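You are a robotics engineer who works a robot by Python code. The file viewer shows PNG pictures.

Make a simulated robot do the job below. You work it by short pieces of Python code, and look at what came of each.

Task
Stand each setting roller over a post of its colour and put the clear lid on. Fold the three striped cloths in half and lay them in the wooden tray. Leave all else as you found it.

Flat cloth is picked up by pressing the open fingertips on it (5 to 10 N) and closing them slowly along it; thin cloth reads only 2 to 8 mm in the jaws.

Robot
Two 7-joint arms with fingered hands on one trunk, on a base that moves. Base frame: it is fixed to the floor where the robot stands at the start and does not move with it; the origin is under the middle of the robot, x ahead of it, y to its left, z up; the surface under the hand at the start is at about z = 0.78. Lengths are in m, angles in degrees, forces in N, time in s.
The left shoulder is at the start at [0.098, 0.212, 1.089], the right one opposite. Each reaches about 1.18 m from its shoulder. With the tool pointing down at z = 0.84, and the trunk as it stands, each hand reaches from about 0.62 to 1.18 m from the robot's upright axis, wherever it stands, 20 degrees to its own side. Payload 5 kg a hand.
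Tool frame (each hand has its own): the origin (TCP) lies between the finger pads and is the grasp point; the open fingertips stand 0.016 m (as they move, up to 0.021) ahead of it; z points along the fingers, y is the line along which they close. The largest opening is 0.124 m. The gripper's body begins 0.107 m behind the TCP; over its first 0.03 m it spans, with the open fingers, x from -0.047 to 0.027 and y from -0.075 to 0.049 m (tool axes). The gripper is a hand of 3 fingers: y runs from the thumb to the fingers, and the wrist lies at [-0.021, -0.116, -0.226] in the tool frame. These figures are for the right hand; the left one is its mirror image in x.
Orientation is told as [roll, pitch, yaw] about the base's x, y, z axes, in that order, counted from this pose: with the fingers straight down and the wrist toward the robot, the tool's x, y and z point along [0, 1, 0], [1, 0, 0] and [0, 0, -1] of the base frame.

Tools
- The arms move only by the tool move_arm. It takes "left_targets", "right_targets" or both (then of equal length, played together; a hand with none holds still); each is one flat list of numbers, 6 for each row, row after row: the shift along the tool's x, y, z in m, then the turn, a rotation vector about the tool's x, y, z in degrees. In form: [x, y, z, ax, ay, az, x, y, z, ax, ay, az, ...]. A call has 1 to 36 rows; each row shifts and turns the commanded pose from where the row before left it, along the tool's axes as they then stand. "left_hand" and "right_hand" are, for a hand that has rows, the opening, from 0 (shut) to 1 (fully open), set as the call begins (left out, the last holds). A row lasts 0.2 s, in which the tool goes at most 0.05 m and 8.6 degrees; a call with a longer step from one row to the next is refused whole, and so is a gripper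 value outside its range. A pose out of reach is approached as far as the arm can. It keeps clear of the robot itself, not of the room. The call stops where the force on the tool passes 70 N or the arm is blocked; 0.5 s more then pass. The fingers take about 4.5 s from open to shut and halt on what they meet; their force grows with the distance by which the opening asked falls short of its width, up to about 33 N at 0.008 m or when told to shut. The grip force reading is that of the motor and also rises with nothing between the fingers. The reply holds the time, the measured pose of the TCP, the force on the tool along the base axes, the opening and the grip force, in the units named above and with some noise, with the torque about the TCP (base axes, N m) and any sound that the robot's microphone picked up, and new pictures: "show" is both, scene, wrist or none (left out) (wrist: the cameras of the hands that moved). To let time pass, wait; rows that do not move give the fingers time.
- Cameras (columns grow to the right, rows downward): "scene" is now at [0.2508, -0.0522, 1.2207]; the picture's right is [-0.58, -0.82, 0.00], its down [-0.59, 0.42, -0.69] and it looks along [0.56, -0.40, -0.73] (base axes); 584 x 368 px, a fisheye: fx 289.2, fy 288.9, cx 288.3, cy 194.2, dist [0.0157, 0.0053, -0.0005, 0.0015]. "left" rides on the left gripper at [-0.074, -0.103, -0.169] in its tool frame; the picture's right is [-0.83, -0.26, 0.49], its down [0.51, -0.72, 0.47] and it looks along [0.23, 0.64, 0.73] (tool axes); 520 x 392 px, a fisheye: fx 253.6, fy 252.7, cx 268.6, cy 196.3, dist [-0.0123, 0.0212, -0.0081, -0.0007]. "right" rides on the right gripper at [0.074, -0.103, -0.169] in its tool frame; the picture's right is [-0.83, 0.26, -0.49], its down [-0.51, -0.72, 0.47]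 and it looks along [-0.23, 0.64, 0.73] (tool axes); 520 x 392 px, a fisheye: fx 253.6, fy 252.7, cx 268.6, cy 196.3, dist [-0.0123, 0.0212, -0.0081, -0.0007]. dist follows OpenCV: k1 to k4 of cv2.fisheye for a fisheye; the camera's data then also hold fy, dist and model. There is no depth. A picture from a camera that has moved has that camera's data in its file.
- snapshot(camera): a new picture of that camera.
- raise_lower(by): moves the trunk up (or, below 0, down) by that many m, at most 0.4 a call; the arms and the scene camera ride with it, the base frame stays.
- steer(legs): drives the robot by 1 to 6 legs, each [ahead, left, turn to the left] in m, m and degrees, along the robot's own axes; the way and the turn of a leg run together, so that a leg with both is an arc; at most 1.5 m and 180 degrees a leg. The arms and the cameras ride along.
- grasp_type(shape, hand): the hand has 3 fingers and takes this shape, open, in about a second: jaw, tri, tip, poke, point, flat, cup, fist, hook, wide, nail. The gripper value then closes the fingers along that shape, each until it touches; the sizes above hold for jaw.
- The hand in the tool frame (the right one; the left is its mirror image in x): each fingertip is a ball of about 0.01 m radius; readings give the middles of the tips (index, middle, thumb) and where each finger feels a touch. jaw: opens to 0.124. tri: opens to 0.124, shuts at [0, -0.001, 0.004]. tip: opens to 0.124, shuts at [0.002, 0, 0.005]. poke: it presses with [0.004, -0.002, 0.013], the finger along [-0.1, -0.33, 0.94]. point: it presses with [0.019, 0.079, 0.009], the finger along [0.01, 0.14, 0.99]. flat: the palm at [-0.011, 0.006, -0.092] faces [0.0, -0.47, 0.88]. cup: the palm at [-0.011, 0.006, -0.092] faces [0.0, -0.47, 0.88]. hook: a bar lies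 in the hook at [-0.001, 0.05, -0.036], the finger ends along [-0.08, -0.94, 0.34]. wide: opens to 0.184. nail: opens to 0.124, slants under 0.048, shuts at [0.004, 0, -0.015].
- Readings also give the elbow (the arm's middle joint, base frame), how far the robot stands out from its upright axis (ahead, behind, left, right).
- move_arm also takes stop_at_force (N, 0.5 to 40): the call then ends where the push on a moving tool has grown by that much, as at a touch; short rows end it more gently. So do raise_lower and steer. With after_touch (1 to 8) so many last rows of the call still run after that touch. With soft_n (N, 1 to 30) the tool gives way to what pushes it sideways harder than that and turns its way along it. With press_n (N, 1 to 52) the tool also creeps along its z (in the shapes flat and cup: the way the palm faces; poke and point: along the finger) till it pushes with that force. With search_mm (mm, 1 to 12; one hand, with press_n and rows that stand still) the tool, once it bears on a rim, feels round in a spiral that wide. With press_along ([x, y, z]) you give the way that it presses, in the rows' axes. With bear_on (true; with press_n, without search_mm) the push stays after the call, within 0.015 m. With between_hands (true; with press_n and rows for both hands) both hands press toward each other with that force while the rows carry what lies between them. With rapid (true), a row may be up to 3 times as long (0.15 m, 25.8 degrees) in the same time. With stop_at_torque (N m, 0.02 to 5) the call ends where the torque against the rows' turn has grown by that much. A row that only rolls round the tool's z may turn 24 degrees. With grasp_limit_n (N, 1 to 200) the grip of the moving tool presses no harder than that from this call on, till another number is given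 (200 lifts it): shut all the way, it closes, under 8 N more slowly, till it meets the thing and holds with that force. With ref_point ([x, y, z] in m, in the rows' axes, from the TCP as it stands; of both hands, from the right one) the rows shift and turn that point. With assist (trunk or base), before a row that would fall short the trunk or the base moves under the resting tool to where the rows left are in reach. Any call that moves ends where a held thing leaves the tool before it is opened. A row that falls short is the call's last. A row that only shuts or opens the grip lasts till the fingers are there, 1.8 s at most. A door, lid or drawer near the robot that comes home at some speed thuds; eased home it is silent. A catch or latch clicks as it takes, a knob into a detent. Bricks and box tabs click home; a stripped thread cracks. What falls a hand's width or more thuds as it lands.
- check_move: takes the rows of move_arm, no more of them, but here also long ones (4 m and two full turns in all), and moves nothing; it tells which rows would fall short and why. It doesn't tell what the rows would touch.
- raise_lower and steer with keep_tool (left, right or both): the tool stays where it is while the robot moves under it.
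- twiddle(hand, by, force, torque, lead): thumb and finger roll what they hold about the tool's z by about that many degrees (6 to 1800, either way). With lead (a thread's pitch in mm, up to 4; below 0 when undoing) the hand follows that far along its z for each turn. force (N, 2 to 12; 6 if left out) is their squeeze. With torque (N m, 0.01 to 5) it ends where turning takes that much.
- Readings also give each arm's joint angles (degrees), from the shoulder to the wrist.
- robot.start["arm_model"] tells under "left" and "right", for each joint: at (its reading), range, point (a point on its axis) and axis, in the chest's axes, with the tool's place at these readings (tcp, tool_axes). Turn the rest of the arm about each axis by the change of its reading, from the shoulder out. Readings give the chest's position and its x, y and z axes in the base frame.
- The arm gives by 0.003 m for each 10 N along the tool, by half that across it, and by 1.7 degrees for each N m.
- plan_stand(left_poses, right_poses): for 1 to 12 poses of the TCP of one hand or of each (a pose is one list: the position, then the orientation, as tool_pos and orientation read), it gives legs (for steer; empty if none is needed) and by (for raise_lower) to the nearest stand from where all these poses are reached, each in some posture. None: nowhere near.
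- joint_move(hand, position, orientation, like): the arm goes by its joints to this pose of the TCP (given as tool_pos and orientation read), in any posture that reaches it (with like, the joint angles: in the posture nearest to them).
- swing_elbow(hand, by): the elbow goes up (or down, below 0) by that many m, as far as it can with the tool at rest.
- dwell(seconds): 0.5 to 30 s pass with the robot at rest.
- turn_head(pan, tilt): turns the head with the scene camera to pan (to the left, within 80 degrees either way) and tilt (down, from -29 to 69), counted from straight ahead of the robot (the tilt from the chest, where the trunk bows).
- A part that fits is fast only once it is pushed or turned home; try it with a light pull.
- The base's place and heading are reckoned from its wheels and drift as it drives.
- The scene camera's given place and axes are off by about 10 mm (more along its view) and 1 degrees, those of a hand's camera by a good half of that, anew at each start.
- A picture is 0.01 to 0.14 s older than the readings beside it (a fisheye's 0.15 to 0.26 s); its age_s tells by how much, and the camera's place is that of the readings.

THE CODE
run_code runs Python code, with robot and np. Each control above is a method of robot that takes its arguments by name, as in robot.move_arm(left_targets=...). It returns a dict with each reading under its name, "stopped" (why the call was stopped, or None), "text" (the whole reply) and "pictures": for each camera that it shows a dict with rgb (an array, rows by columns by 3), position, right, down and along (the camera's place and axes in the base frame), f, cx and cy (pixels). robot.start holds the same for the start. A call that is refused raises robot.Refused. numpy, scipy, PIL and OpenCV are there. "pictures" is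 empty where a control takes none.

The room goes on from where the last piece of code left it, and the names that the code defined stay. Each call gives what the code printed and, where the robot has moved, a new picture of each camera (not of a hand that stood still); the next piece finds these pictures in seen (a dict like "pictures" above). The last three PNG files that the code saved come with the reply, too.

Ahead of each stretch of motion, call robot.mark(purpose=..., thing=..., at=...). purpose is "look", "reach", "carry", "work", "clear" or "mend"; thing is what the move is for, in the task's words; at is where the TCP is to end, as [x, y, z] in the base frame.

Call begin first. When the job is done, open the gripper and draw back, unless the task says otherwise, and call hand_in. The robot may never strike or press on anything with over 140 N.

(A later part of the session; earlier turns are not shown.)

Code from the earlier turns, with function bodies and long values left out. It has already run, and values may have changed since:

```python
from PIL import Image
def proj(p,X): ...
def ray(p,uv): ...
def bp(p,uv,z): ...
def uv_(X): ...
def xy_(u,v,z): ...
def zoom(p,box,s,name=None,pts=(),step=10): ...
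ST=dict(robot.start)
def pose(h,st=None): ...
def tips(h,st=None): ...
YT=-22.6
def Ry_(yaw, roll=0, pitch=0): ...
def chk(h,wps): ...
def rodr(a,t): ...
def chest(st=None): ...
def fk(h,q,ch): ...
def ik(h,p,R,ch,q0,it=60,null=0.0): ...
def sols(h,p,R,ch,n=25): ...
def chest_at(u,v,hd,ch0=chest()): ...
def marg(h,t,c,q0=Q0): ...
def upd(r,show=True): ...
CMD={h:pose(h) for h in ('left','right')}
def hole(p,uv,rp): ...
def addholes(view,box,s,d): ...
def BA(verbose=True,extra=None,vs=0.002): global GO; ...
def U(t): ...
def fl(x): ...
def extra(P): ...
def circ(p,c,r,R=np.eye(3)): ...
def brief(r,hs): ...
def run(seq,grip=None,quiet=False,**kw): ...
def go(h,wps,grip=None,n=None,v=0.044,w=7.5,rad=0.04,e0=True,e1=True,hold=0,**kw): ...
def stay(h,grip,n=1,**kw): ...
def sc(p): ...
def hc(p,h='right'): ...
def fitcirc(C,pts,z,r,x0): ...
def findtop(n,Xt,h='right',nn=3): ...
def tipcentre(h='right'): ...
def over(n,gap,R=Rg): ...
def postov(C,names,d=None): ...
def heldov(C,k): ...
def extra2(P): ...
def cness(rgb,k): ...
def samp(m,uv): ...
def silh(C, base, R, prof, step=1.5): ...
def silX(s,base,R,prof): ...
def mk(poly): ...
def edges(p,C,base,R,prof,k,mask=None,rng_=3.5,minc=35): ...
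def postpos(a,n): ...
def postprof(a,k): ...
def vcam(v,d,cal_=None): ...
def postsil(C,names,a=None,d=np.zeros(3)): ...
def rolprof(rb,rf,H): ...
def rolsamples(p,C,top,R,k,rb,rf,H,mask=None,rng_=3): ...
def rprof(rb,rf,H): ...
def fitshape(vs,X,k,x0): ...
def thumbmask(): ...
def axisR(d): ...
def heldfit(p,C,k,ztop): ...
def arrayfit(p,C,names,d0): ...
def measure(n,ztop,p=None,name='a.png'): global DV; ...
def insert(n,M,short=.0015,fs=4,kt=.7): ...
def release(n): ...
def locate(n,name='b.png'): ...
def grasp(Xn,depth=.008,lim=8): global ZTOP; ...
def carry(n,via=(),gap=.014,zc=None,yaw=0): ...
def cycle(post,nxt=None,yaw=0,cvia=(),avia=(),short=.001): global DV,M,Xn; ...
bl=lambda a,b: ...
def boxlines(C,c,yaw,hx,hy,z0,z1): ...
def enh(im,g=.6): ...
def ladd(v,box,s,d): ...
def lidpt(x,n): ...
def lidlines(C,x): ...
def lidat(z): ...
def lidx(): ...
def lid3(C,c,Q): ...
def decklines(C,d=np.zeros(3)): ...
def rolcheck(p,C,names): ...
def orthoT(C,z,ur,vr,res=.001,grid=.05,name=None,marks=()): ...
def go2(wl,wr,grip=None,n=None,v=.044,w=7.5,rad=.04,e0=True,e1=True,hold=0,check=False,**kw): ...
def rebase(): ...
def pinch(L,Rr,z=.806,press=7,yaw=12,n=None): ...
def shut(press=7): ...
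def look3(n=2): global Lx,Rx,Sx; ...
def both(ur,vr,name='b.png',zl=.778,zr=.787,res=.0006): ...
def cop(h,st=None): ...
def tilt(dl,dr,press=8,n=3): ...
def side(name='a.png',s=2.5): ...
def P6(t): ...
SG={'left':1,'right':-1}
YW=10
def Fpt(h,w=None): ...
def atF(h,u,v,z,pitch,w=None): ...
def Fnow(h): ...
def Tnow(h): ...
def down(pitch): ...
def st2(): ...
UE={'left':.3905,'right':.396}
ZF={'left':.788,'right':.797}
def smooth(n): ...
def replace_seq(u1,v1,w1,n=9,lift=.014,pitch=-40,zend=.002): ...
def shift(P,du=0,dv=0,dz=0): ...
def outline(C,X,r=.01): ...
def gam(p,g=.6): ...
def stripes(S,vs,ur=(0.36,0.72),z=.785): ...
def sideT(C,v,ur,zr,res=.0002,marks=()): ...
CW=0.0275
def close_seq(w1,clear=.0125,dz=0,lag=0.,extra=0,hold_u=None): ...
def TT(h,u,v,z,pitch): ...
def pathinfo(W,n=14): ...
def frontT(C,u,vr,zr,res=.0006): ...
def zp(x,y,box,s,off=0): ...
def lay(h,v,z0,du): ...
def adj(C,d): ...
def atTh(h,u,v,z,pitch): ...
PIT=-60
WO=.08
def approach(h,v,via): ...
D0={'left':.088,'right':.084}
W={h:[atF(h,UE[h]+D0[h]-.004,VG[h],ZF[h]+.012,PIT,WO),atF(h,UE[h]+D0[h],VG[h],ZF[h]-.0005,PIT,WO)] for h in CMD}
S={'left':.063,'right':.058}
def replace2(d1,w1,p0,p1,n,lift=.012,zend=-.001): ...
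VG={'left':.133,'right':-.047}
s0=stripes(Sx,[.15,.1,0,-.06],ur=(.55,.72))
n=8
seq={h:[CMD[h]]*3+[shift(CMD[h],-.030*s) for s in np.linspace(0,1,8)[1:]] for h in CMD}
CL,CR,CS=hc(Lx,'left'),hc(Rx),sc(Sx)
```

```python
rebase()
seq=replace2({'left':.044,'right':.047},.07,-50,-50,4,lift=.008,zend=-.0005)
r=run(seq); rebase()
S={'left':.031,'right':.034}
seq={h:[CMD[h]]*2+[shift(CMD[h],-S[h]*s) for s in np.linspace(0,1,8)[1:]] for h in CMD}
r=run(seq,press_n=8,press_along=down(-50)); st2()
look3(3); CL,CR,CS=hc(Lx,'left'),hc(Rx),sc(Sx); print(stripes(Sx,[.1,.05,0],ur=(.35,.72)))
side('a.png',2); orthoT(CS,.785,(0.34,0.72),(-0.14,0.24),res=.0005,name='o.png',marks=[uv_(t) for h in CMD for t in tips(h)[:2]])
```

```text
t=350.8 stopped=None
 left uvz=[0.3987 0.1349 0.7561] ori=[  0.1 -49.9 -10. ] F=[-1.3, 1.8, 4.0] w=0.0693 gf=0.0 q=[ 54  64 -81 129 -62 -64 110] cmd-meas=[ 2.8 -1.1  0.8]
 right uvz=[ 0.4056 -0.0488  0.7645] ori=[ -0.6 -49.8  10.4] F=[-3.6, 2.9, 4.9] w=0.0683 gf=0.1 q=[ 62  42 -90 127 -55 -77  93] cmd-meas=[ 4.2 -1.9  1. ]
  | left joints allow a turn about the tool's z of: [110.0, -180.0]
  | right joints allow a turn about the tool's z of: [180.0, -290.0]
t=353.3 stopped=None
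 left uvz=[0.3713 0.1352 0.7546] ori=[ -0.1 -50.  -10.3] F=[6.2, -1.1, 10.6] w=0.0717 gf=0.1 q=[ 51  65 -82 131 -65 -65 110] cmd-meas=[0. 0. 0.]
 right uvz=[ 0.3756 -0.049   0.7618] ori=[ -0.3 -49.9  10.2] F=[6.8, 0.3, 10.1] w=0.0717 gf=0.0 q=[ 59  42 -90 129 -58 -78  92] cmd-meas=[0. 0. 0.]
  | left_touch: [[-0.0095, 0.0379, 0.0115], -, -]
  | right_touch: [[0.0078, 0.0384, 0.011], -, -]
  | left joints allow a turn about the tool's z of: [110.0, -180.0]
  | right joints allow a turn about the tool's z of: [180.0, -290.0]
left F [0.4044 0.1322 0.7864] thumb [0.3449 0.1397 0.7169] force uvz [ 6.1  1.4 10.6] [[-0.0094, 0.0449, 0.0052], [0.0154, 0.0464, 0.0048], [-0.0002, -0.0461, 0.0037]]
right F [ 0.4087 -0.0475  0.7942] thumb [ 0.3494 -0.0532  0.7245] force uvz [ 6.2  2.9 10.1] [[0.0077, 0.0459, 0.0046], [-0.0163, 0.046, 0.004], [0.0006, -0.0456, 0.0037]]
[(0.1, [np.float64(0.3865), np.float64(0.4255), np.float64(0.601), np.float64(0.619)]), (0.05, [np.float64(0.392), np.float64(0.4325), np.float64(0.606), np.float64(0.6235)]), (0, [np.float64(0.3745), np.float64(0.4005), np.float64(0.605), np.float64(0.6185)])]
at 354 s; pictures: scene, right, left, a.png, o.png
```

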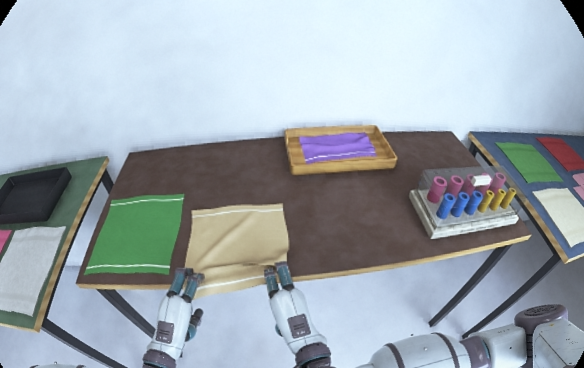

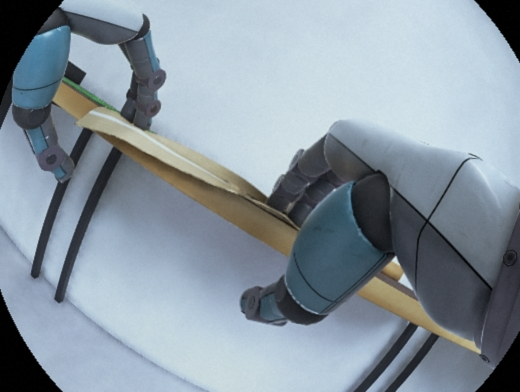

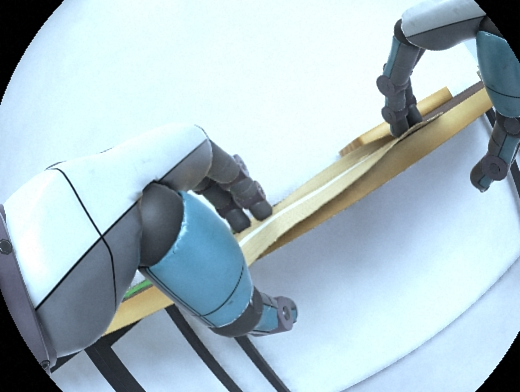

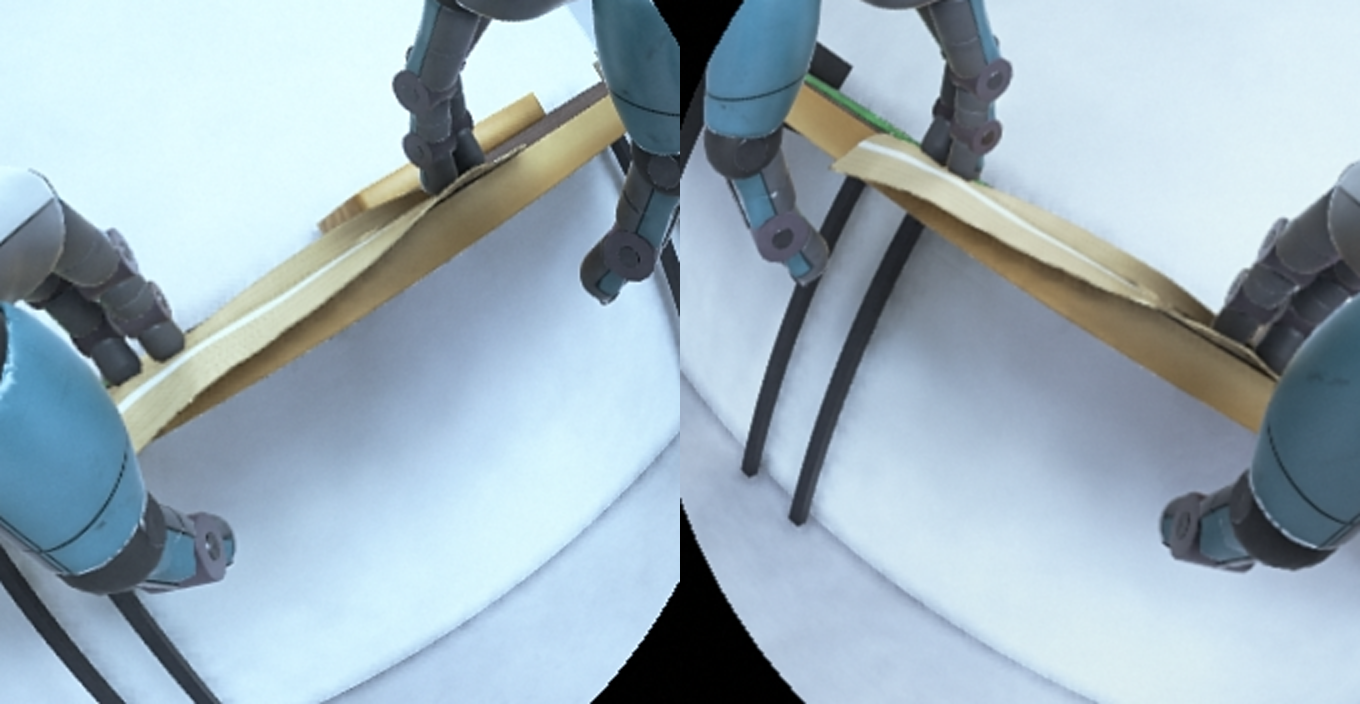

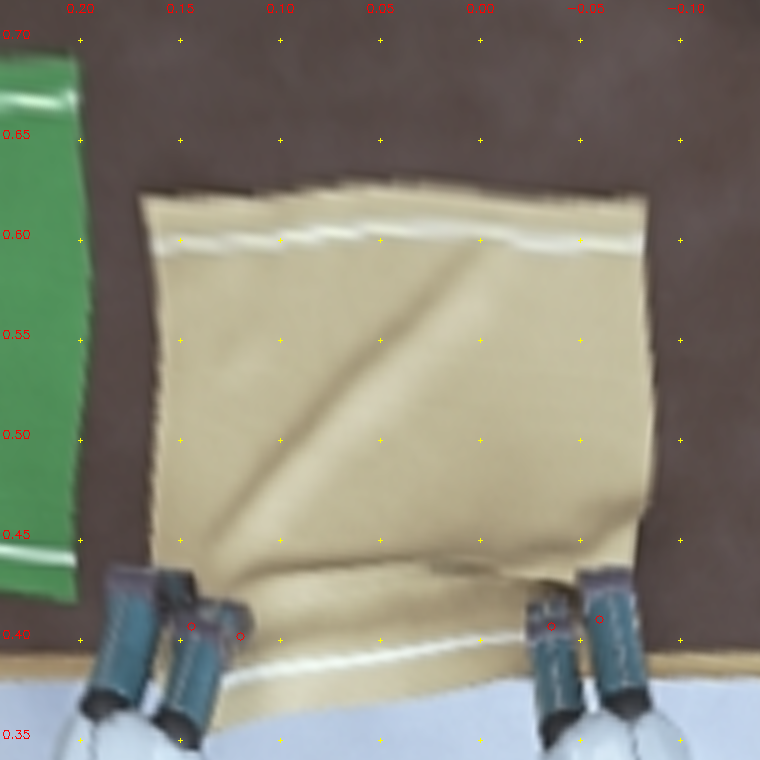

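```python
rebase()
def restroke(h,d1,S,pit=-50,w=.07,f=7,nrow=6,v=None):
    F0=Fnow(h); v=F0[1] if v is None else v; u1=UE[h]+d1
    pts=[(F0[0]+.002,.008),(F0[0]+.4*(u1-F0[0]),.013),(u1-.002,.012),(u1,.005),(u1,0.)]
    run({h:[atF(h,u,v,ZF[h]+dz,pit,w) for u,dz in pts]}); CMD[h]=pose(h)
    return run({h:[CMD[h]]*2+[shift(CMD[h],-S*s) for s in np.linspace(0,1,nrow+1)[1:]]},press_n=f,press_along=down(pit))
robot.mark(purpose='mend',thing='beige striped cloth',at=list(map(float,CMD['right'][0])))
r=restroke('right',.052,.036); st2()
look3(3); CL,CR,CS=hc(Lx,'left'),hc(Rx),sc(Sx); print(stripes(Sx,[.1,.05,0],ur=(.35,.72)))
side('a.png',2); orthoT(CS,.785,(0.34,0.72),(-0.14,0.24),res=.0005,name='o.png',marks=[uv_(t) for h in CMD for t in tips(h)[:2]])
```

```text
t=355.1 stopped=None
 right uvz=[ 0.4127 -0.0495  0.7641] ori=[  0.  -49.8  10.4] F=[-1.5, 2.1, 4.4] w=0.0710 gf=0.1 q=[ 62  42 -88 126 -54 -75  93] cmd-meas=[ 2.3 -0.9  1.9]
  | left_touch: [[-0.0081, 0.0368, 0.0108], -, -]
  | right joints allow a turn about the tool's z of: [180.0, -300.0]
t=357.3 stopped=None
 right uvz=[ 0.3791 -0.0489  0.7626] ori=[  0.1 -49.7  10.3] F=[6.4, -0.6, 8.2] w=0.0710 gf=0.0 q=[ 59  42 -89 129 -58 -77  92] cmd-meas=[0. 0. 0.]
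  | right joints allow a turn about the tool's z of: [180.0, -290.0]
left F [0.4028 0.1325 0.7864] thumb [0.3441 0.1395 0.7176] force uvz [ 4.2  0.6 11.4] [[-0.0081, 0.0447, 0.0054], [0.0151, 0.0443, 0.0046], [-0.0002, -0.0461, 0.0037]]
right F [ 0.4124 -0.0469  0.7941] thumb [ 0.3527 -0.053   0.7254] force uvz [6.1 1.9 8.2] [[0.0076, 0.0452, 0.0046], [-0.0157, 0.0457, 0.0051], [0.0006, -0.0456, 0.0037]]
[(0.1, [np.float64(0.3835), np.float64(0.424), np.float64(0.5935), np.float64(0.6105)]), (0.05, [np.float64(0.3875), np.float64(0.429), np.float64(0.597), np.float64(0.614)]), (0, [np.float64(0.367), np.float64(0.3885), np.float64(0.436), np.float64(0.5915), np.float64(0.6075)])]
at 358 s; pictures: scene, a.png, o.png
```

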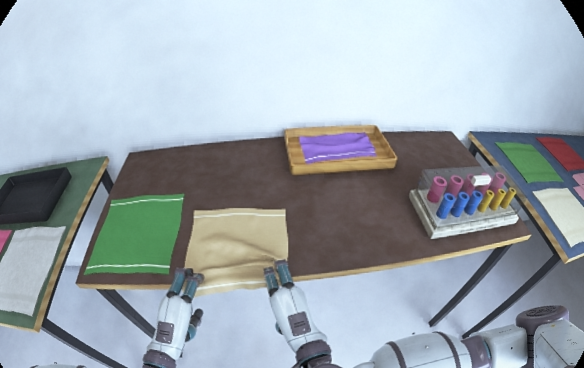

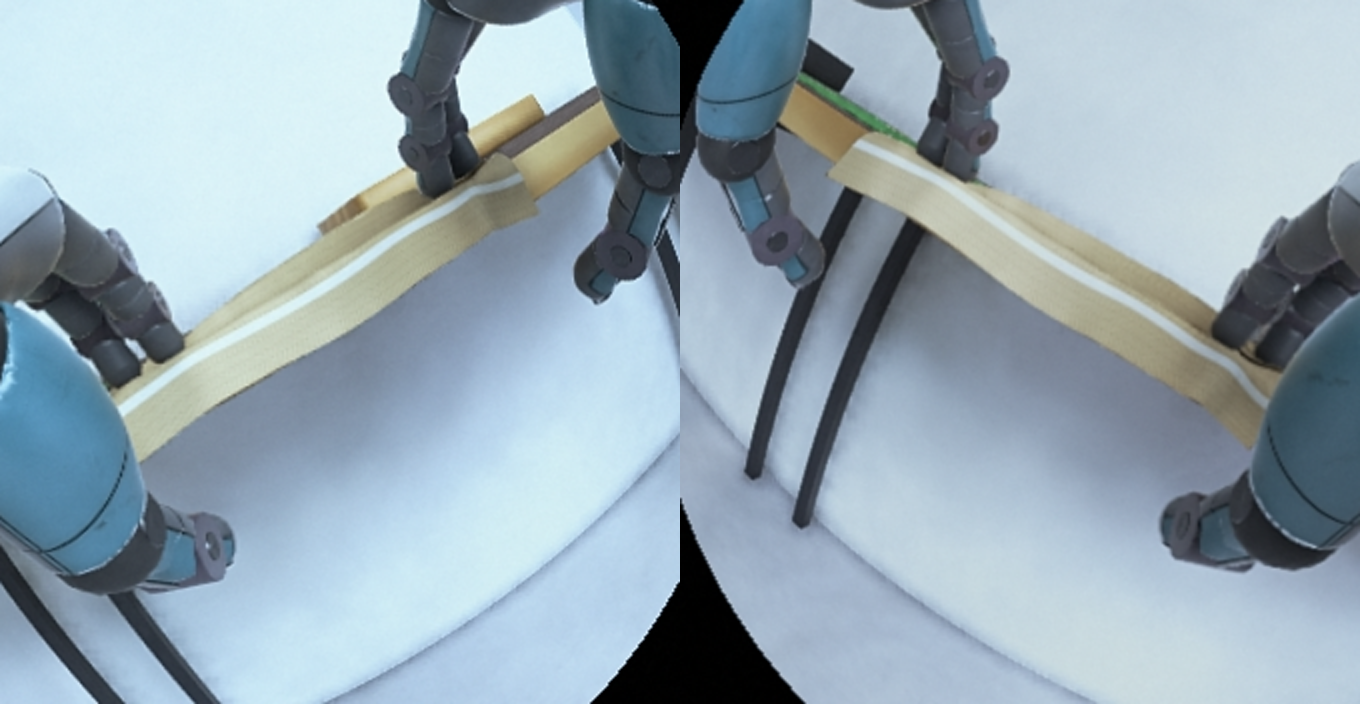

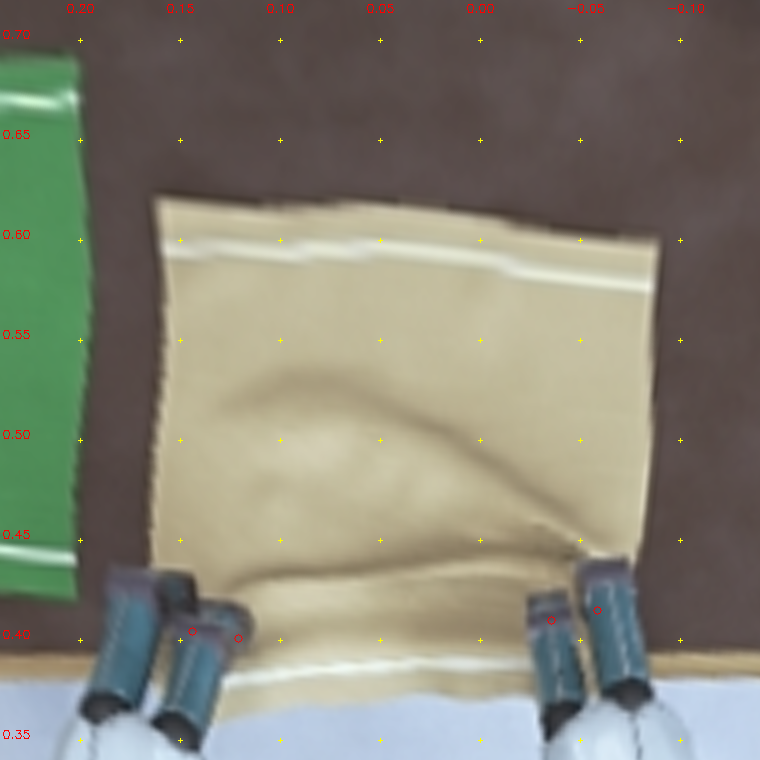

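```python
look3(5); CL,CR,CS=hc(Lx,'left'),hc(Rx),sc(Sx)
CLa,CRa=adj(CL,(.003,0,.005)),adj(CR,(-.003,0,-.004))
Image.fromarray(np.hstack([frontT(C,.378,(-.10,.19),(.72,.82),.0004) for C in (CLa,CRa)])).save('a.png')
Image.fromarray(zoom(Sx,(170,260,300,305),9)).save('s.png')
def hem_from(v,z,us):  # u on the scene ray through ortho point (us,v) at height z
    return uv_(bp(CS,proj(CS,xy_(us,v,.785)),z)).round(4)
for z in (.77,.76,.75): print(z,hem_from(.125,z,.359),hem_from(-.02,z,.372))
for nm,C,px in (('R corner',CLa,(538/2+180,215/2+40)),('L corner',CRa,((828-680)/2,177/2+40))):
    for v in ((-.072,-.078,-.084) if nm[0]=='R' else (.16,.166,.172)):
        d=uv_(ray(C,np.array(px))); o=uv_(np.asarray(C['position'])); print(nm,(o+d*(v-o[1])/d[1]).round(4))
```

```text
0.77 [0.3664 0.1297 0.77  ] [ 0.3798 -0.0192  0.77  ]
0.76 [0.3714 0.1328 0.76  ] [ 0.385  -0.0186  0.76  ]
0.75 [0.3764 0.1359 0.75  ] [ 0.3902 -0.0181  0.75  ]
R corner [ 0.3856 -0.072   0.7508]
R corner [ 0.3931 -0.078   0.7493]
R corner [ 0.4005 -0.084   0.7478]
L corner [0.365  0.16   0.7536]
L corner [0.3713 0.166  0.7523]
L corner [0.3777 0.172  0.751 ]
at 358 s; pictures: a.png, s.png
```

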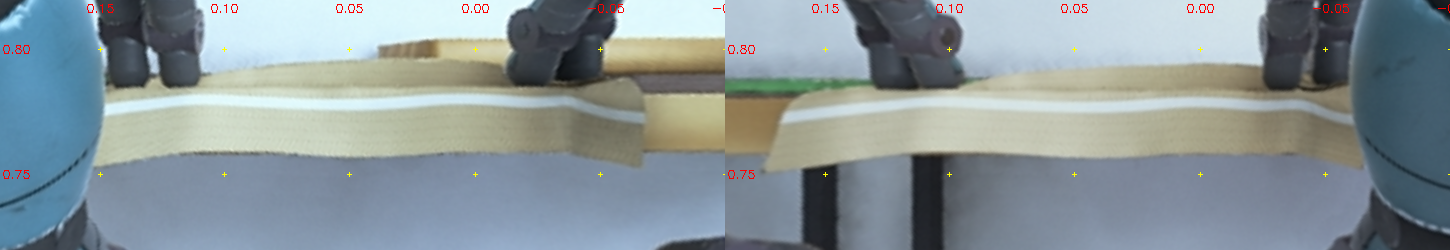

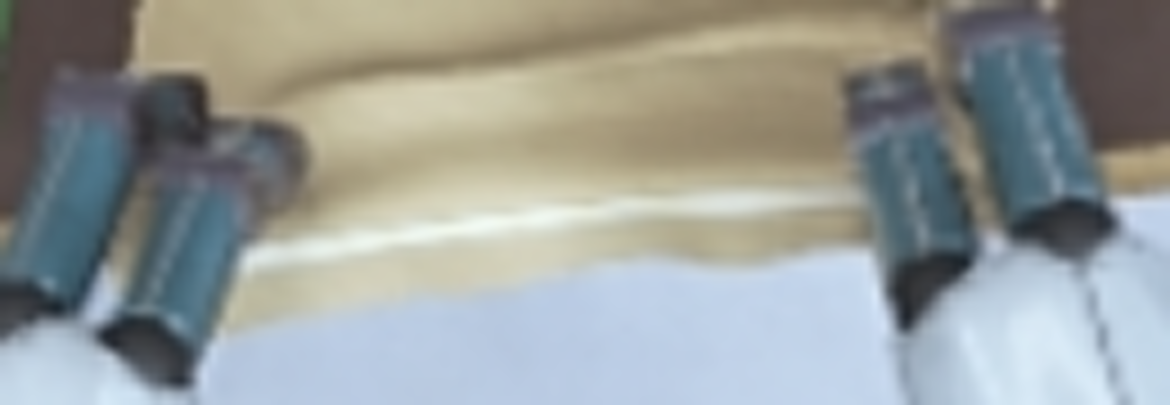

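```python
rebase(); h='right'
r=run({h:[shift(CMD[h],-.011*s) for s in (.33,.67,1)]},press_n=7,press_along=down(-50)); rebase()
seq={}; w1=.044
for h in CMD:
    F0=Fnow(h); w0=ST[h+'_grip_width']; ps=[]
    for i,(s_,dz,pit) in enumerate(((.08,.004,-52),(.45,.005,-55),(.85,.004,-58),(1,.003,-60),(1,.003,-60),(1,.003,-60))):
        w=max(w1,w0-CW*.2*(i+1)); ps.append(atF(h,F0[0]+s_*(UE[h]+.038-F0[0]),VG[h],ZF[h]+dz,pit,w))
    seq[h]=ps; print([uv_(P+R@np.array([0,-(max(w1,w0-CW*.2*(i+1))/2+.0105),.004]))[[0,2]].round(3).tolist() for i,(P,R) in enumerate(ps)])
robot.mark(purpose='reach',thing='beige striped cloth',at=list(map(float,seq['right'][-1][0])))
r=run(seq,{h:w1/.124 for h in CMD}); st2()
look3(4); side('a.png',2)
a=zoom(gam(Lx),(215,225,305,315),7); b=zoom(gam(Rx),(235,215,325,305),7)
c=zoom(gam(Lx),(405,105,495,195),7); d=zoom(gam(Rx),(45,100,135,190),7)
Image.fromarray(np.vstack([np.hstack([a,b]),np.hstack([d,c])])).save('b.png')
```

```text
t=359.0 stopped=None
 right uvz=[ 0.3678 -0.0489  0.7636] ori=[  0.  -49.8  10.3] F=[6.3, -0.9, 8.2] w=0.0695 gf=0.1 q=[ 58  43 -89 129 -58 -78  92] cmd-meas=[0. 0. 0.]
  | right joints allow a turn about the tool's z of: [180.0, -290.0]
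[[0.351, 0.726], [0.367, 0.729], [0.384, 0.73], [0.393, 0.733], [0.395, 0.736], [0.395, 0.736]]
[[0.351, 0.735], [0.37, 0.738], [0.389, 0.739], [0.399, 0.742], [0.401, 0.745], [0.401, 0.745]]
t=360.8 stopped=None
 left uvz=[0.4083 0.1331 0.7624] ori=[  0.2 -59.4 -10. ] F=[3.3, -0.5, 3.3] w=0.0405 gf=8.0 q=[ 51  62 -80 125 -75 -67 116] cmd-meas=[-0.5 -0.2  4. ]
 right uvz=[ 0.412  -0.0467  0.7717] ori=[  0.1 -59.6   9.8] F=[1.5, 2.5, 1.0] w=0.0450 gf=0.1 q=[ 59  41 -89 122 -68 -76  99] cmd-meas=[ 1.3 -0.7  3.4]
  | left_touch: [-, -, [-0.0008, -0.0171, -0.0051]]
  | left joints allow a turn about the tool's z of: [80.0, -210.0]
  | right joints allow a turn about the tool's z of: [180.0, -280.0]
left F [0.4273 0.1325 0.7863] thumb [0.3982 0.1333 0.7428] force uvz [3.2 0.8 3.3] [[-0.0095, 0.03, 0.0038], [0.0148, 0.0303, 0.0043], [-0.0016, -0.0219, 0.0014]]
right F [ 0.4331 -0.0464  0.7969] thumb [ 0.399  -0.048   0.7416] force uvz [0.4 2.9 1. ] [[0.0078, 0.0306, 0.0056], [-0.0145, 0.034, 0.0049], [0.0009, -0.0325, 0.004]]
at 361 s; pictures: scene, right, left, a.png, b.png
```

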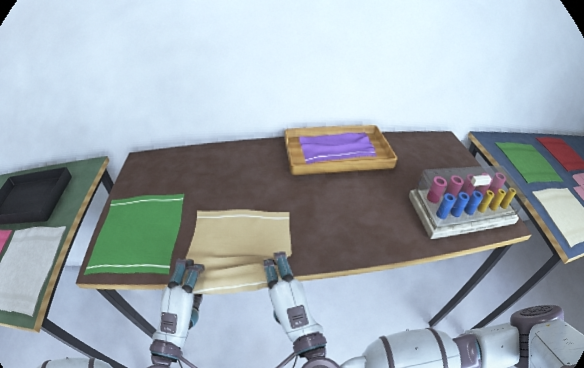

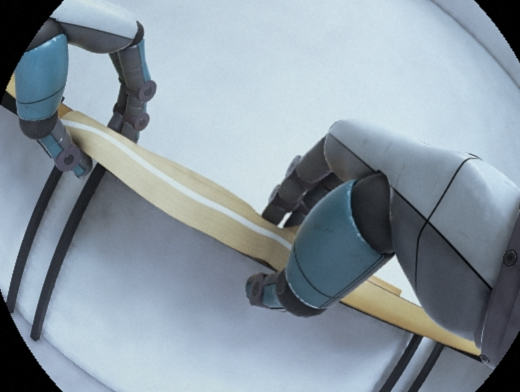

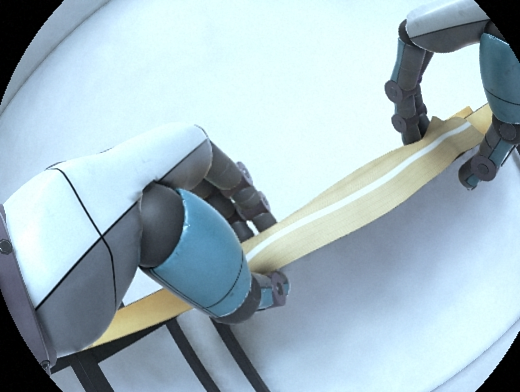

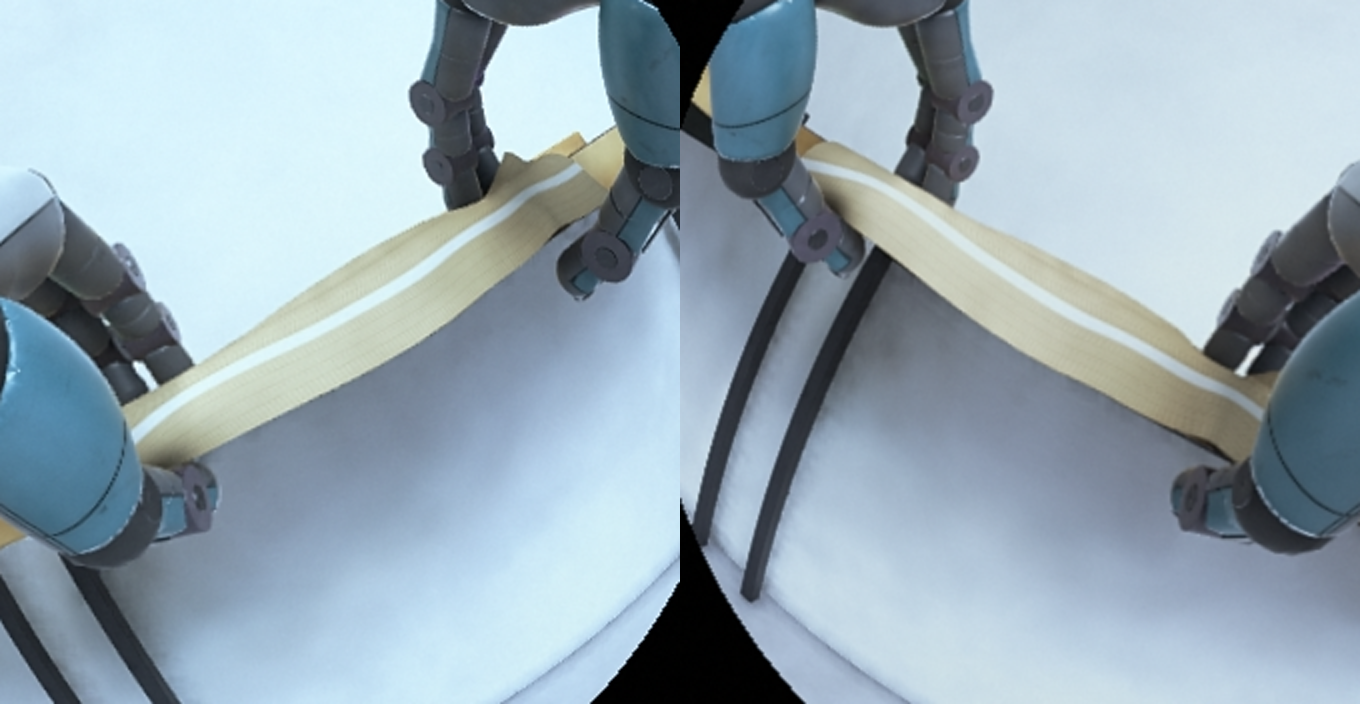

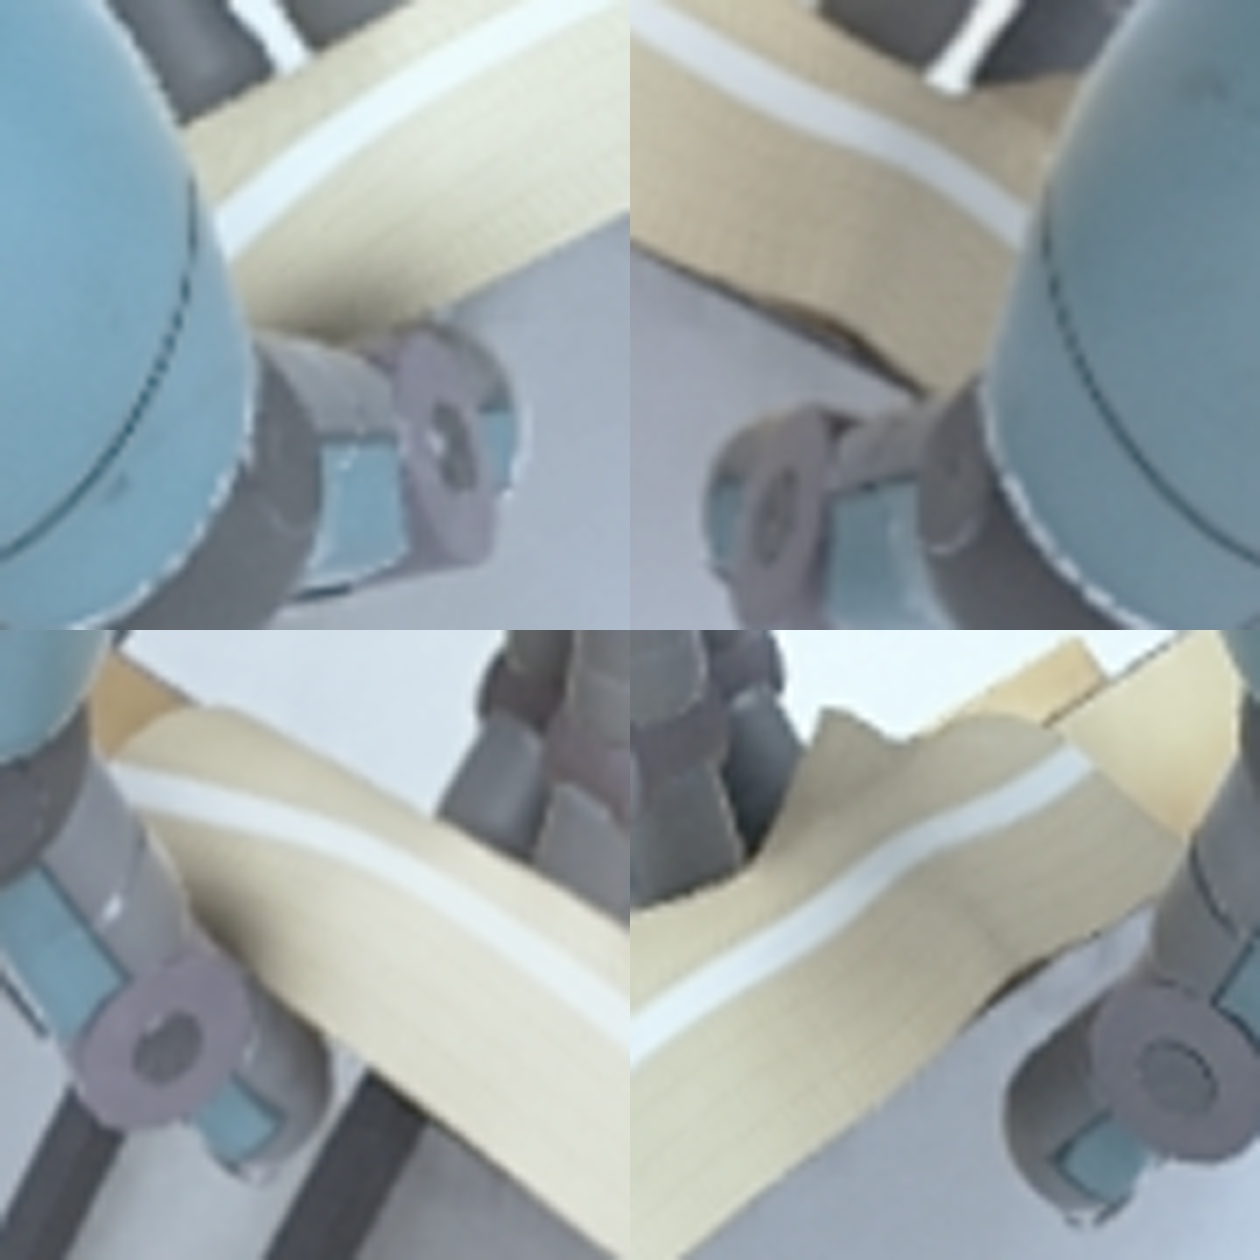

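```python
rebase(); h='right'; F0=Fnow(h); w=.045
ps=[atF(h,u,VG[h],z,-60,w) for u,z in ((F0[0]+.002,F0[2]+.004),(F0[0]+.011,F0[2]+.004),(UE[h]+.051,F0[2]+.003),(UE[h]+.051,F0[2]-.0005))]
r=run({h:ps}); rebase()
r=run({h:[CMD[h]]*2+[shift(CMD[h],-.018*s) for s in (.25,.5,.75,1)]},press_n=7,press_along=down(-60)); st2()
look3(4); side('a.png',2)
a=zoom(gam(Lx),(215,225,305,315),7); b=zoom(gam(Rx),(235,215,325,305),7)
c=zoom(gam(Lx),(405,105,495,195),7); d=zoom(gam(Rx),(45,100,135,190),7)
Image.fromarray(np.vstack([np.hstack([a,b]),np.hstack([d,c])])).save('b.png')
orthoT(sc(Sx),.785,(0.34,0.72),(-0.14,0.24),res=.0005,name='o.png')
```

```text
t=362.5 stopped=None
 right uvz=[ 0.4264 -0.0468  0.7709] ori=[ -0.1 -60.2  10.1] F=[0.2, 2.6, 0.3] w=0.0440 gf=0.1 q=[ 60  41 -88 121 -68 -75 100] cmd-meas=[-0.2  0.1  0. ]
  | right joints allow a turn about the tool's z of: [180.0, -280.0]
t=364.4 stopped=None
 right uvz=[ 0.4099 -0.047   0.7678] ori=[  0.1 -60.5   9.8] F=[5.4, 0.3, 7.2] w=0.0455 gf=0.1 q=[ 58  41 -88 122 -70 -76 100] cmd-meas=[0. 0. 0.]
  | right joints allow a turn about the tool's z of: [180.0, -280.0]
left F [0.4272 0.1328 0.787 ] thumb [0.3964 0.1359 0.7378] force uvz [1.  1.6 6. ] [[-0.0089, 0.0306, 0.0049], [0.015, 0.0303, 0.0052], [0.0007, -0.0276, 0.0036]]
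right F [ 0.4312 -0.0472  0.7952] thumb [ 0.3974 -0.0482  0.7375] force uvz [4.9 2.4 7.2] [[0.0088, 0.034, 0.0047], [-0.0166, 0.0343, 0.0047], [0.0009, -0.0325, 0.004]]
at 364 s; pictures: scene, right, a.png, b.png, o.png
```

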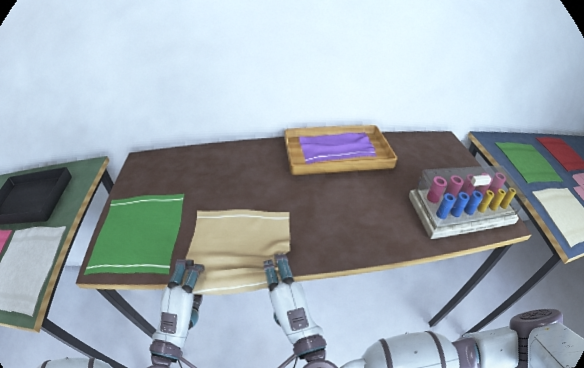

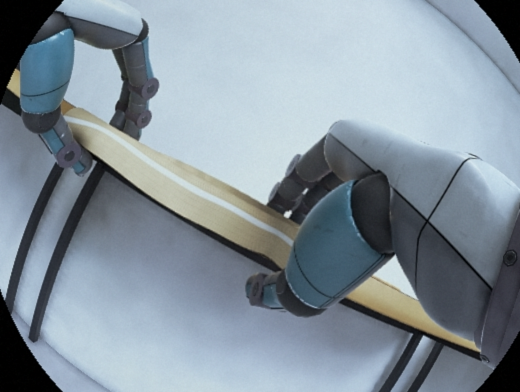

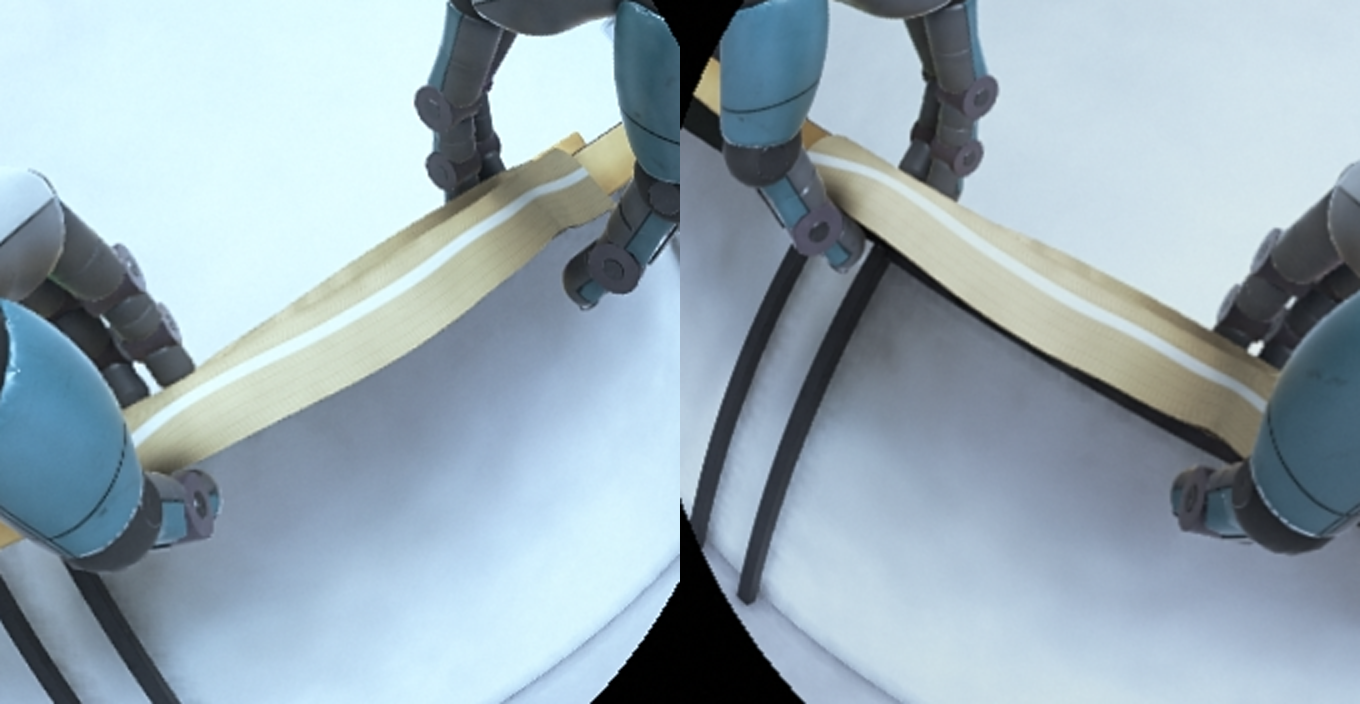

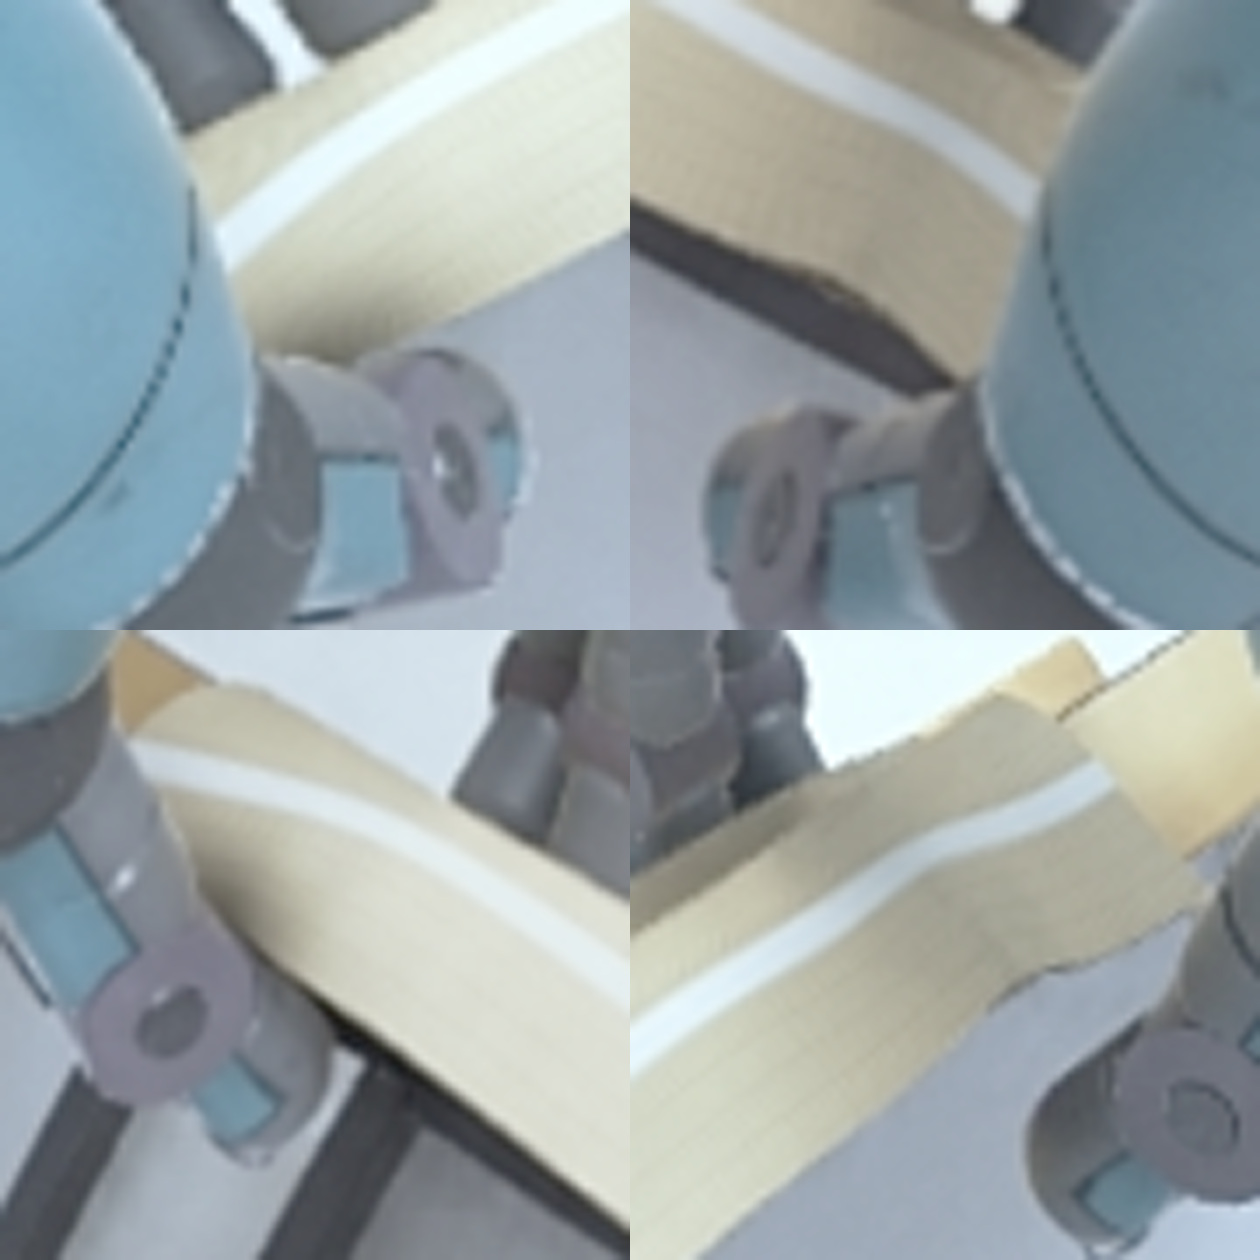

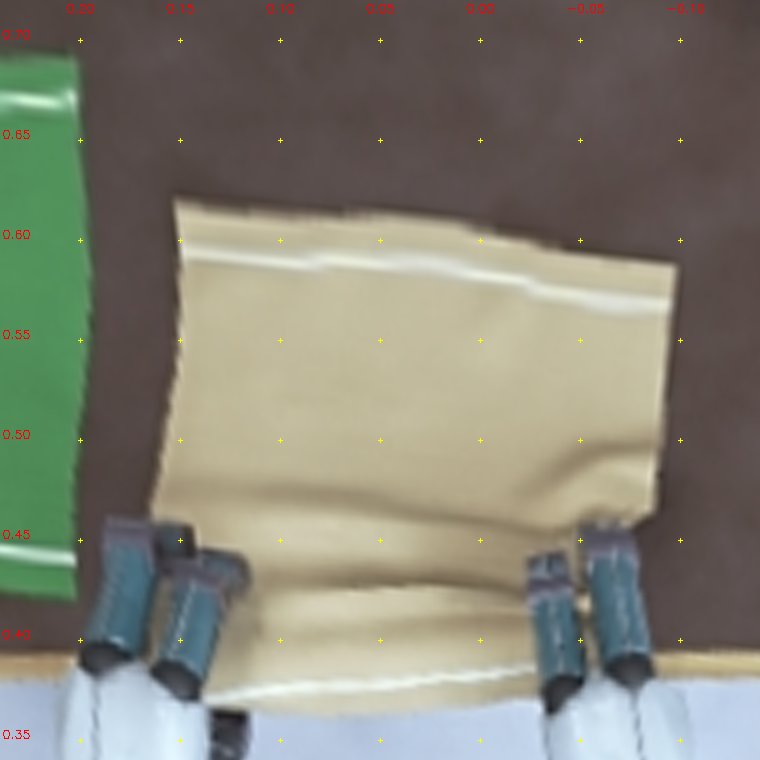

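```python
rebase()
CMD['left']=shift(CMD['left'],0,0,-.0018); CMD['right']=shift(CMD['right'],-.0012,0,-.0022)
UND={'left':.753,'right':.762}
def atThw(h,u,v,z,pitch,w):
    R=Ry_(YT-SG[h]*YW,0,pitch); return (xy_(u,v,z)-R@np.array([0,-(w/2+.0105),.004]),R)
VT={h:Tnow(h)[1] for h in CMD}; w=.048
path={'right':[(.004,-.021),(.012,-.020),(.012,-.0155),(.005,-.0135),(-.002,-.012),(-.009,-.008),(-.013,-.001)],
      'left':[(.006,-.018),(.007,-.017),(.007,-.0145),(.003,-.0135),(-.002,-.012),(-.009,-.008),(-.013,-.001)]}
seq={h:[atThw(h,UE[h]+du,VT[h],UND[h]+dz,-60,w) for du,dz in path[h]] for h in CMD}
robot.mark(purpose='reach',thing='beige striped cloth',at=list(map(float,seq['right'][-1][0])))
r=run(seq,{h:w/.124 for h in CMD}); st2()
def quad():
    look3(4); side('a.png',2)
    a=zoom(gam(Lx),(215,215,305,305),7); b=zoom(gam(Rx),(235,205,325,295),7)
    c=zoom(gam(Lx),(405,100,495,190),7); d=zoom(gam(Rx),(45,95,135,185),7)
    Image.fromarray(np.vstack([np.hstack([a,b]),np.hstack([d,c])])).save('b.png')
quad(); Image.fromarray(zoom(Sx,(150,240,320,330),7)).save('s.png')
```

```text
t=366.2 stopped=None
 left uvz=[0.3911 0.1338 0.7836] ori=[  0.3 -59.8 -10.1] F=[0.9, 1.0, 0.9] w=0.0480 gf=0.1 q=[ 50  64 -80 128 -75 -68 115] cmd-meas=[-0.1 -0.2  0.3]
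 right uvz=[ 0.3964 -0.0458  0.7922] ori=[  0.  -59.4  10.1] F=[0.7, 1.9, -1.2] w=0.0473 gf=0.0 q=[ 58  42 -88 126 -68 -76  96] cmd-meas=[ 0.1 -0.1  0.7]
  | left joints allow a turn about the tool's z of: [80.0, -210.0]
  | right joints allow a turn about the tool's z of: [180.0, -280.0]
left F [0.4118 0.1335 0.8096] thumb [0.3765 0.1364 0.7521] force uvz [0.4 1.3 0.9] [[-0.0092, 0.0328, 0.0055], [0.0159, 0.0326, 0.0036], [0.0, -0.0347, 0.003]]
right F [ 0.4173 -0.0455  0.8192] thumb [ 0.3819 -0.0489  0.7603] force uvz [-0.1  2.  -1.2] [[0.0092, 0.0333, 0.0042], [-0.016, 0.0342, 0.0037], [-0.0005, -0.035, 0.0034]]
at 366 s; pictures: scene, right, left, a.png, b.png, s.png
```

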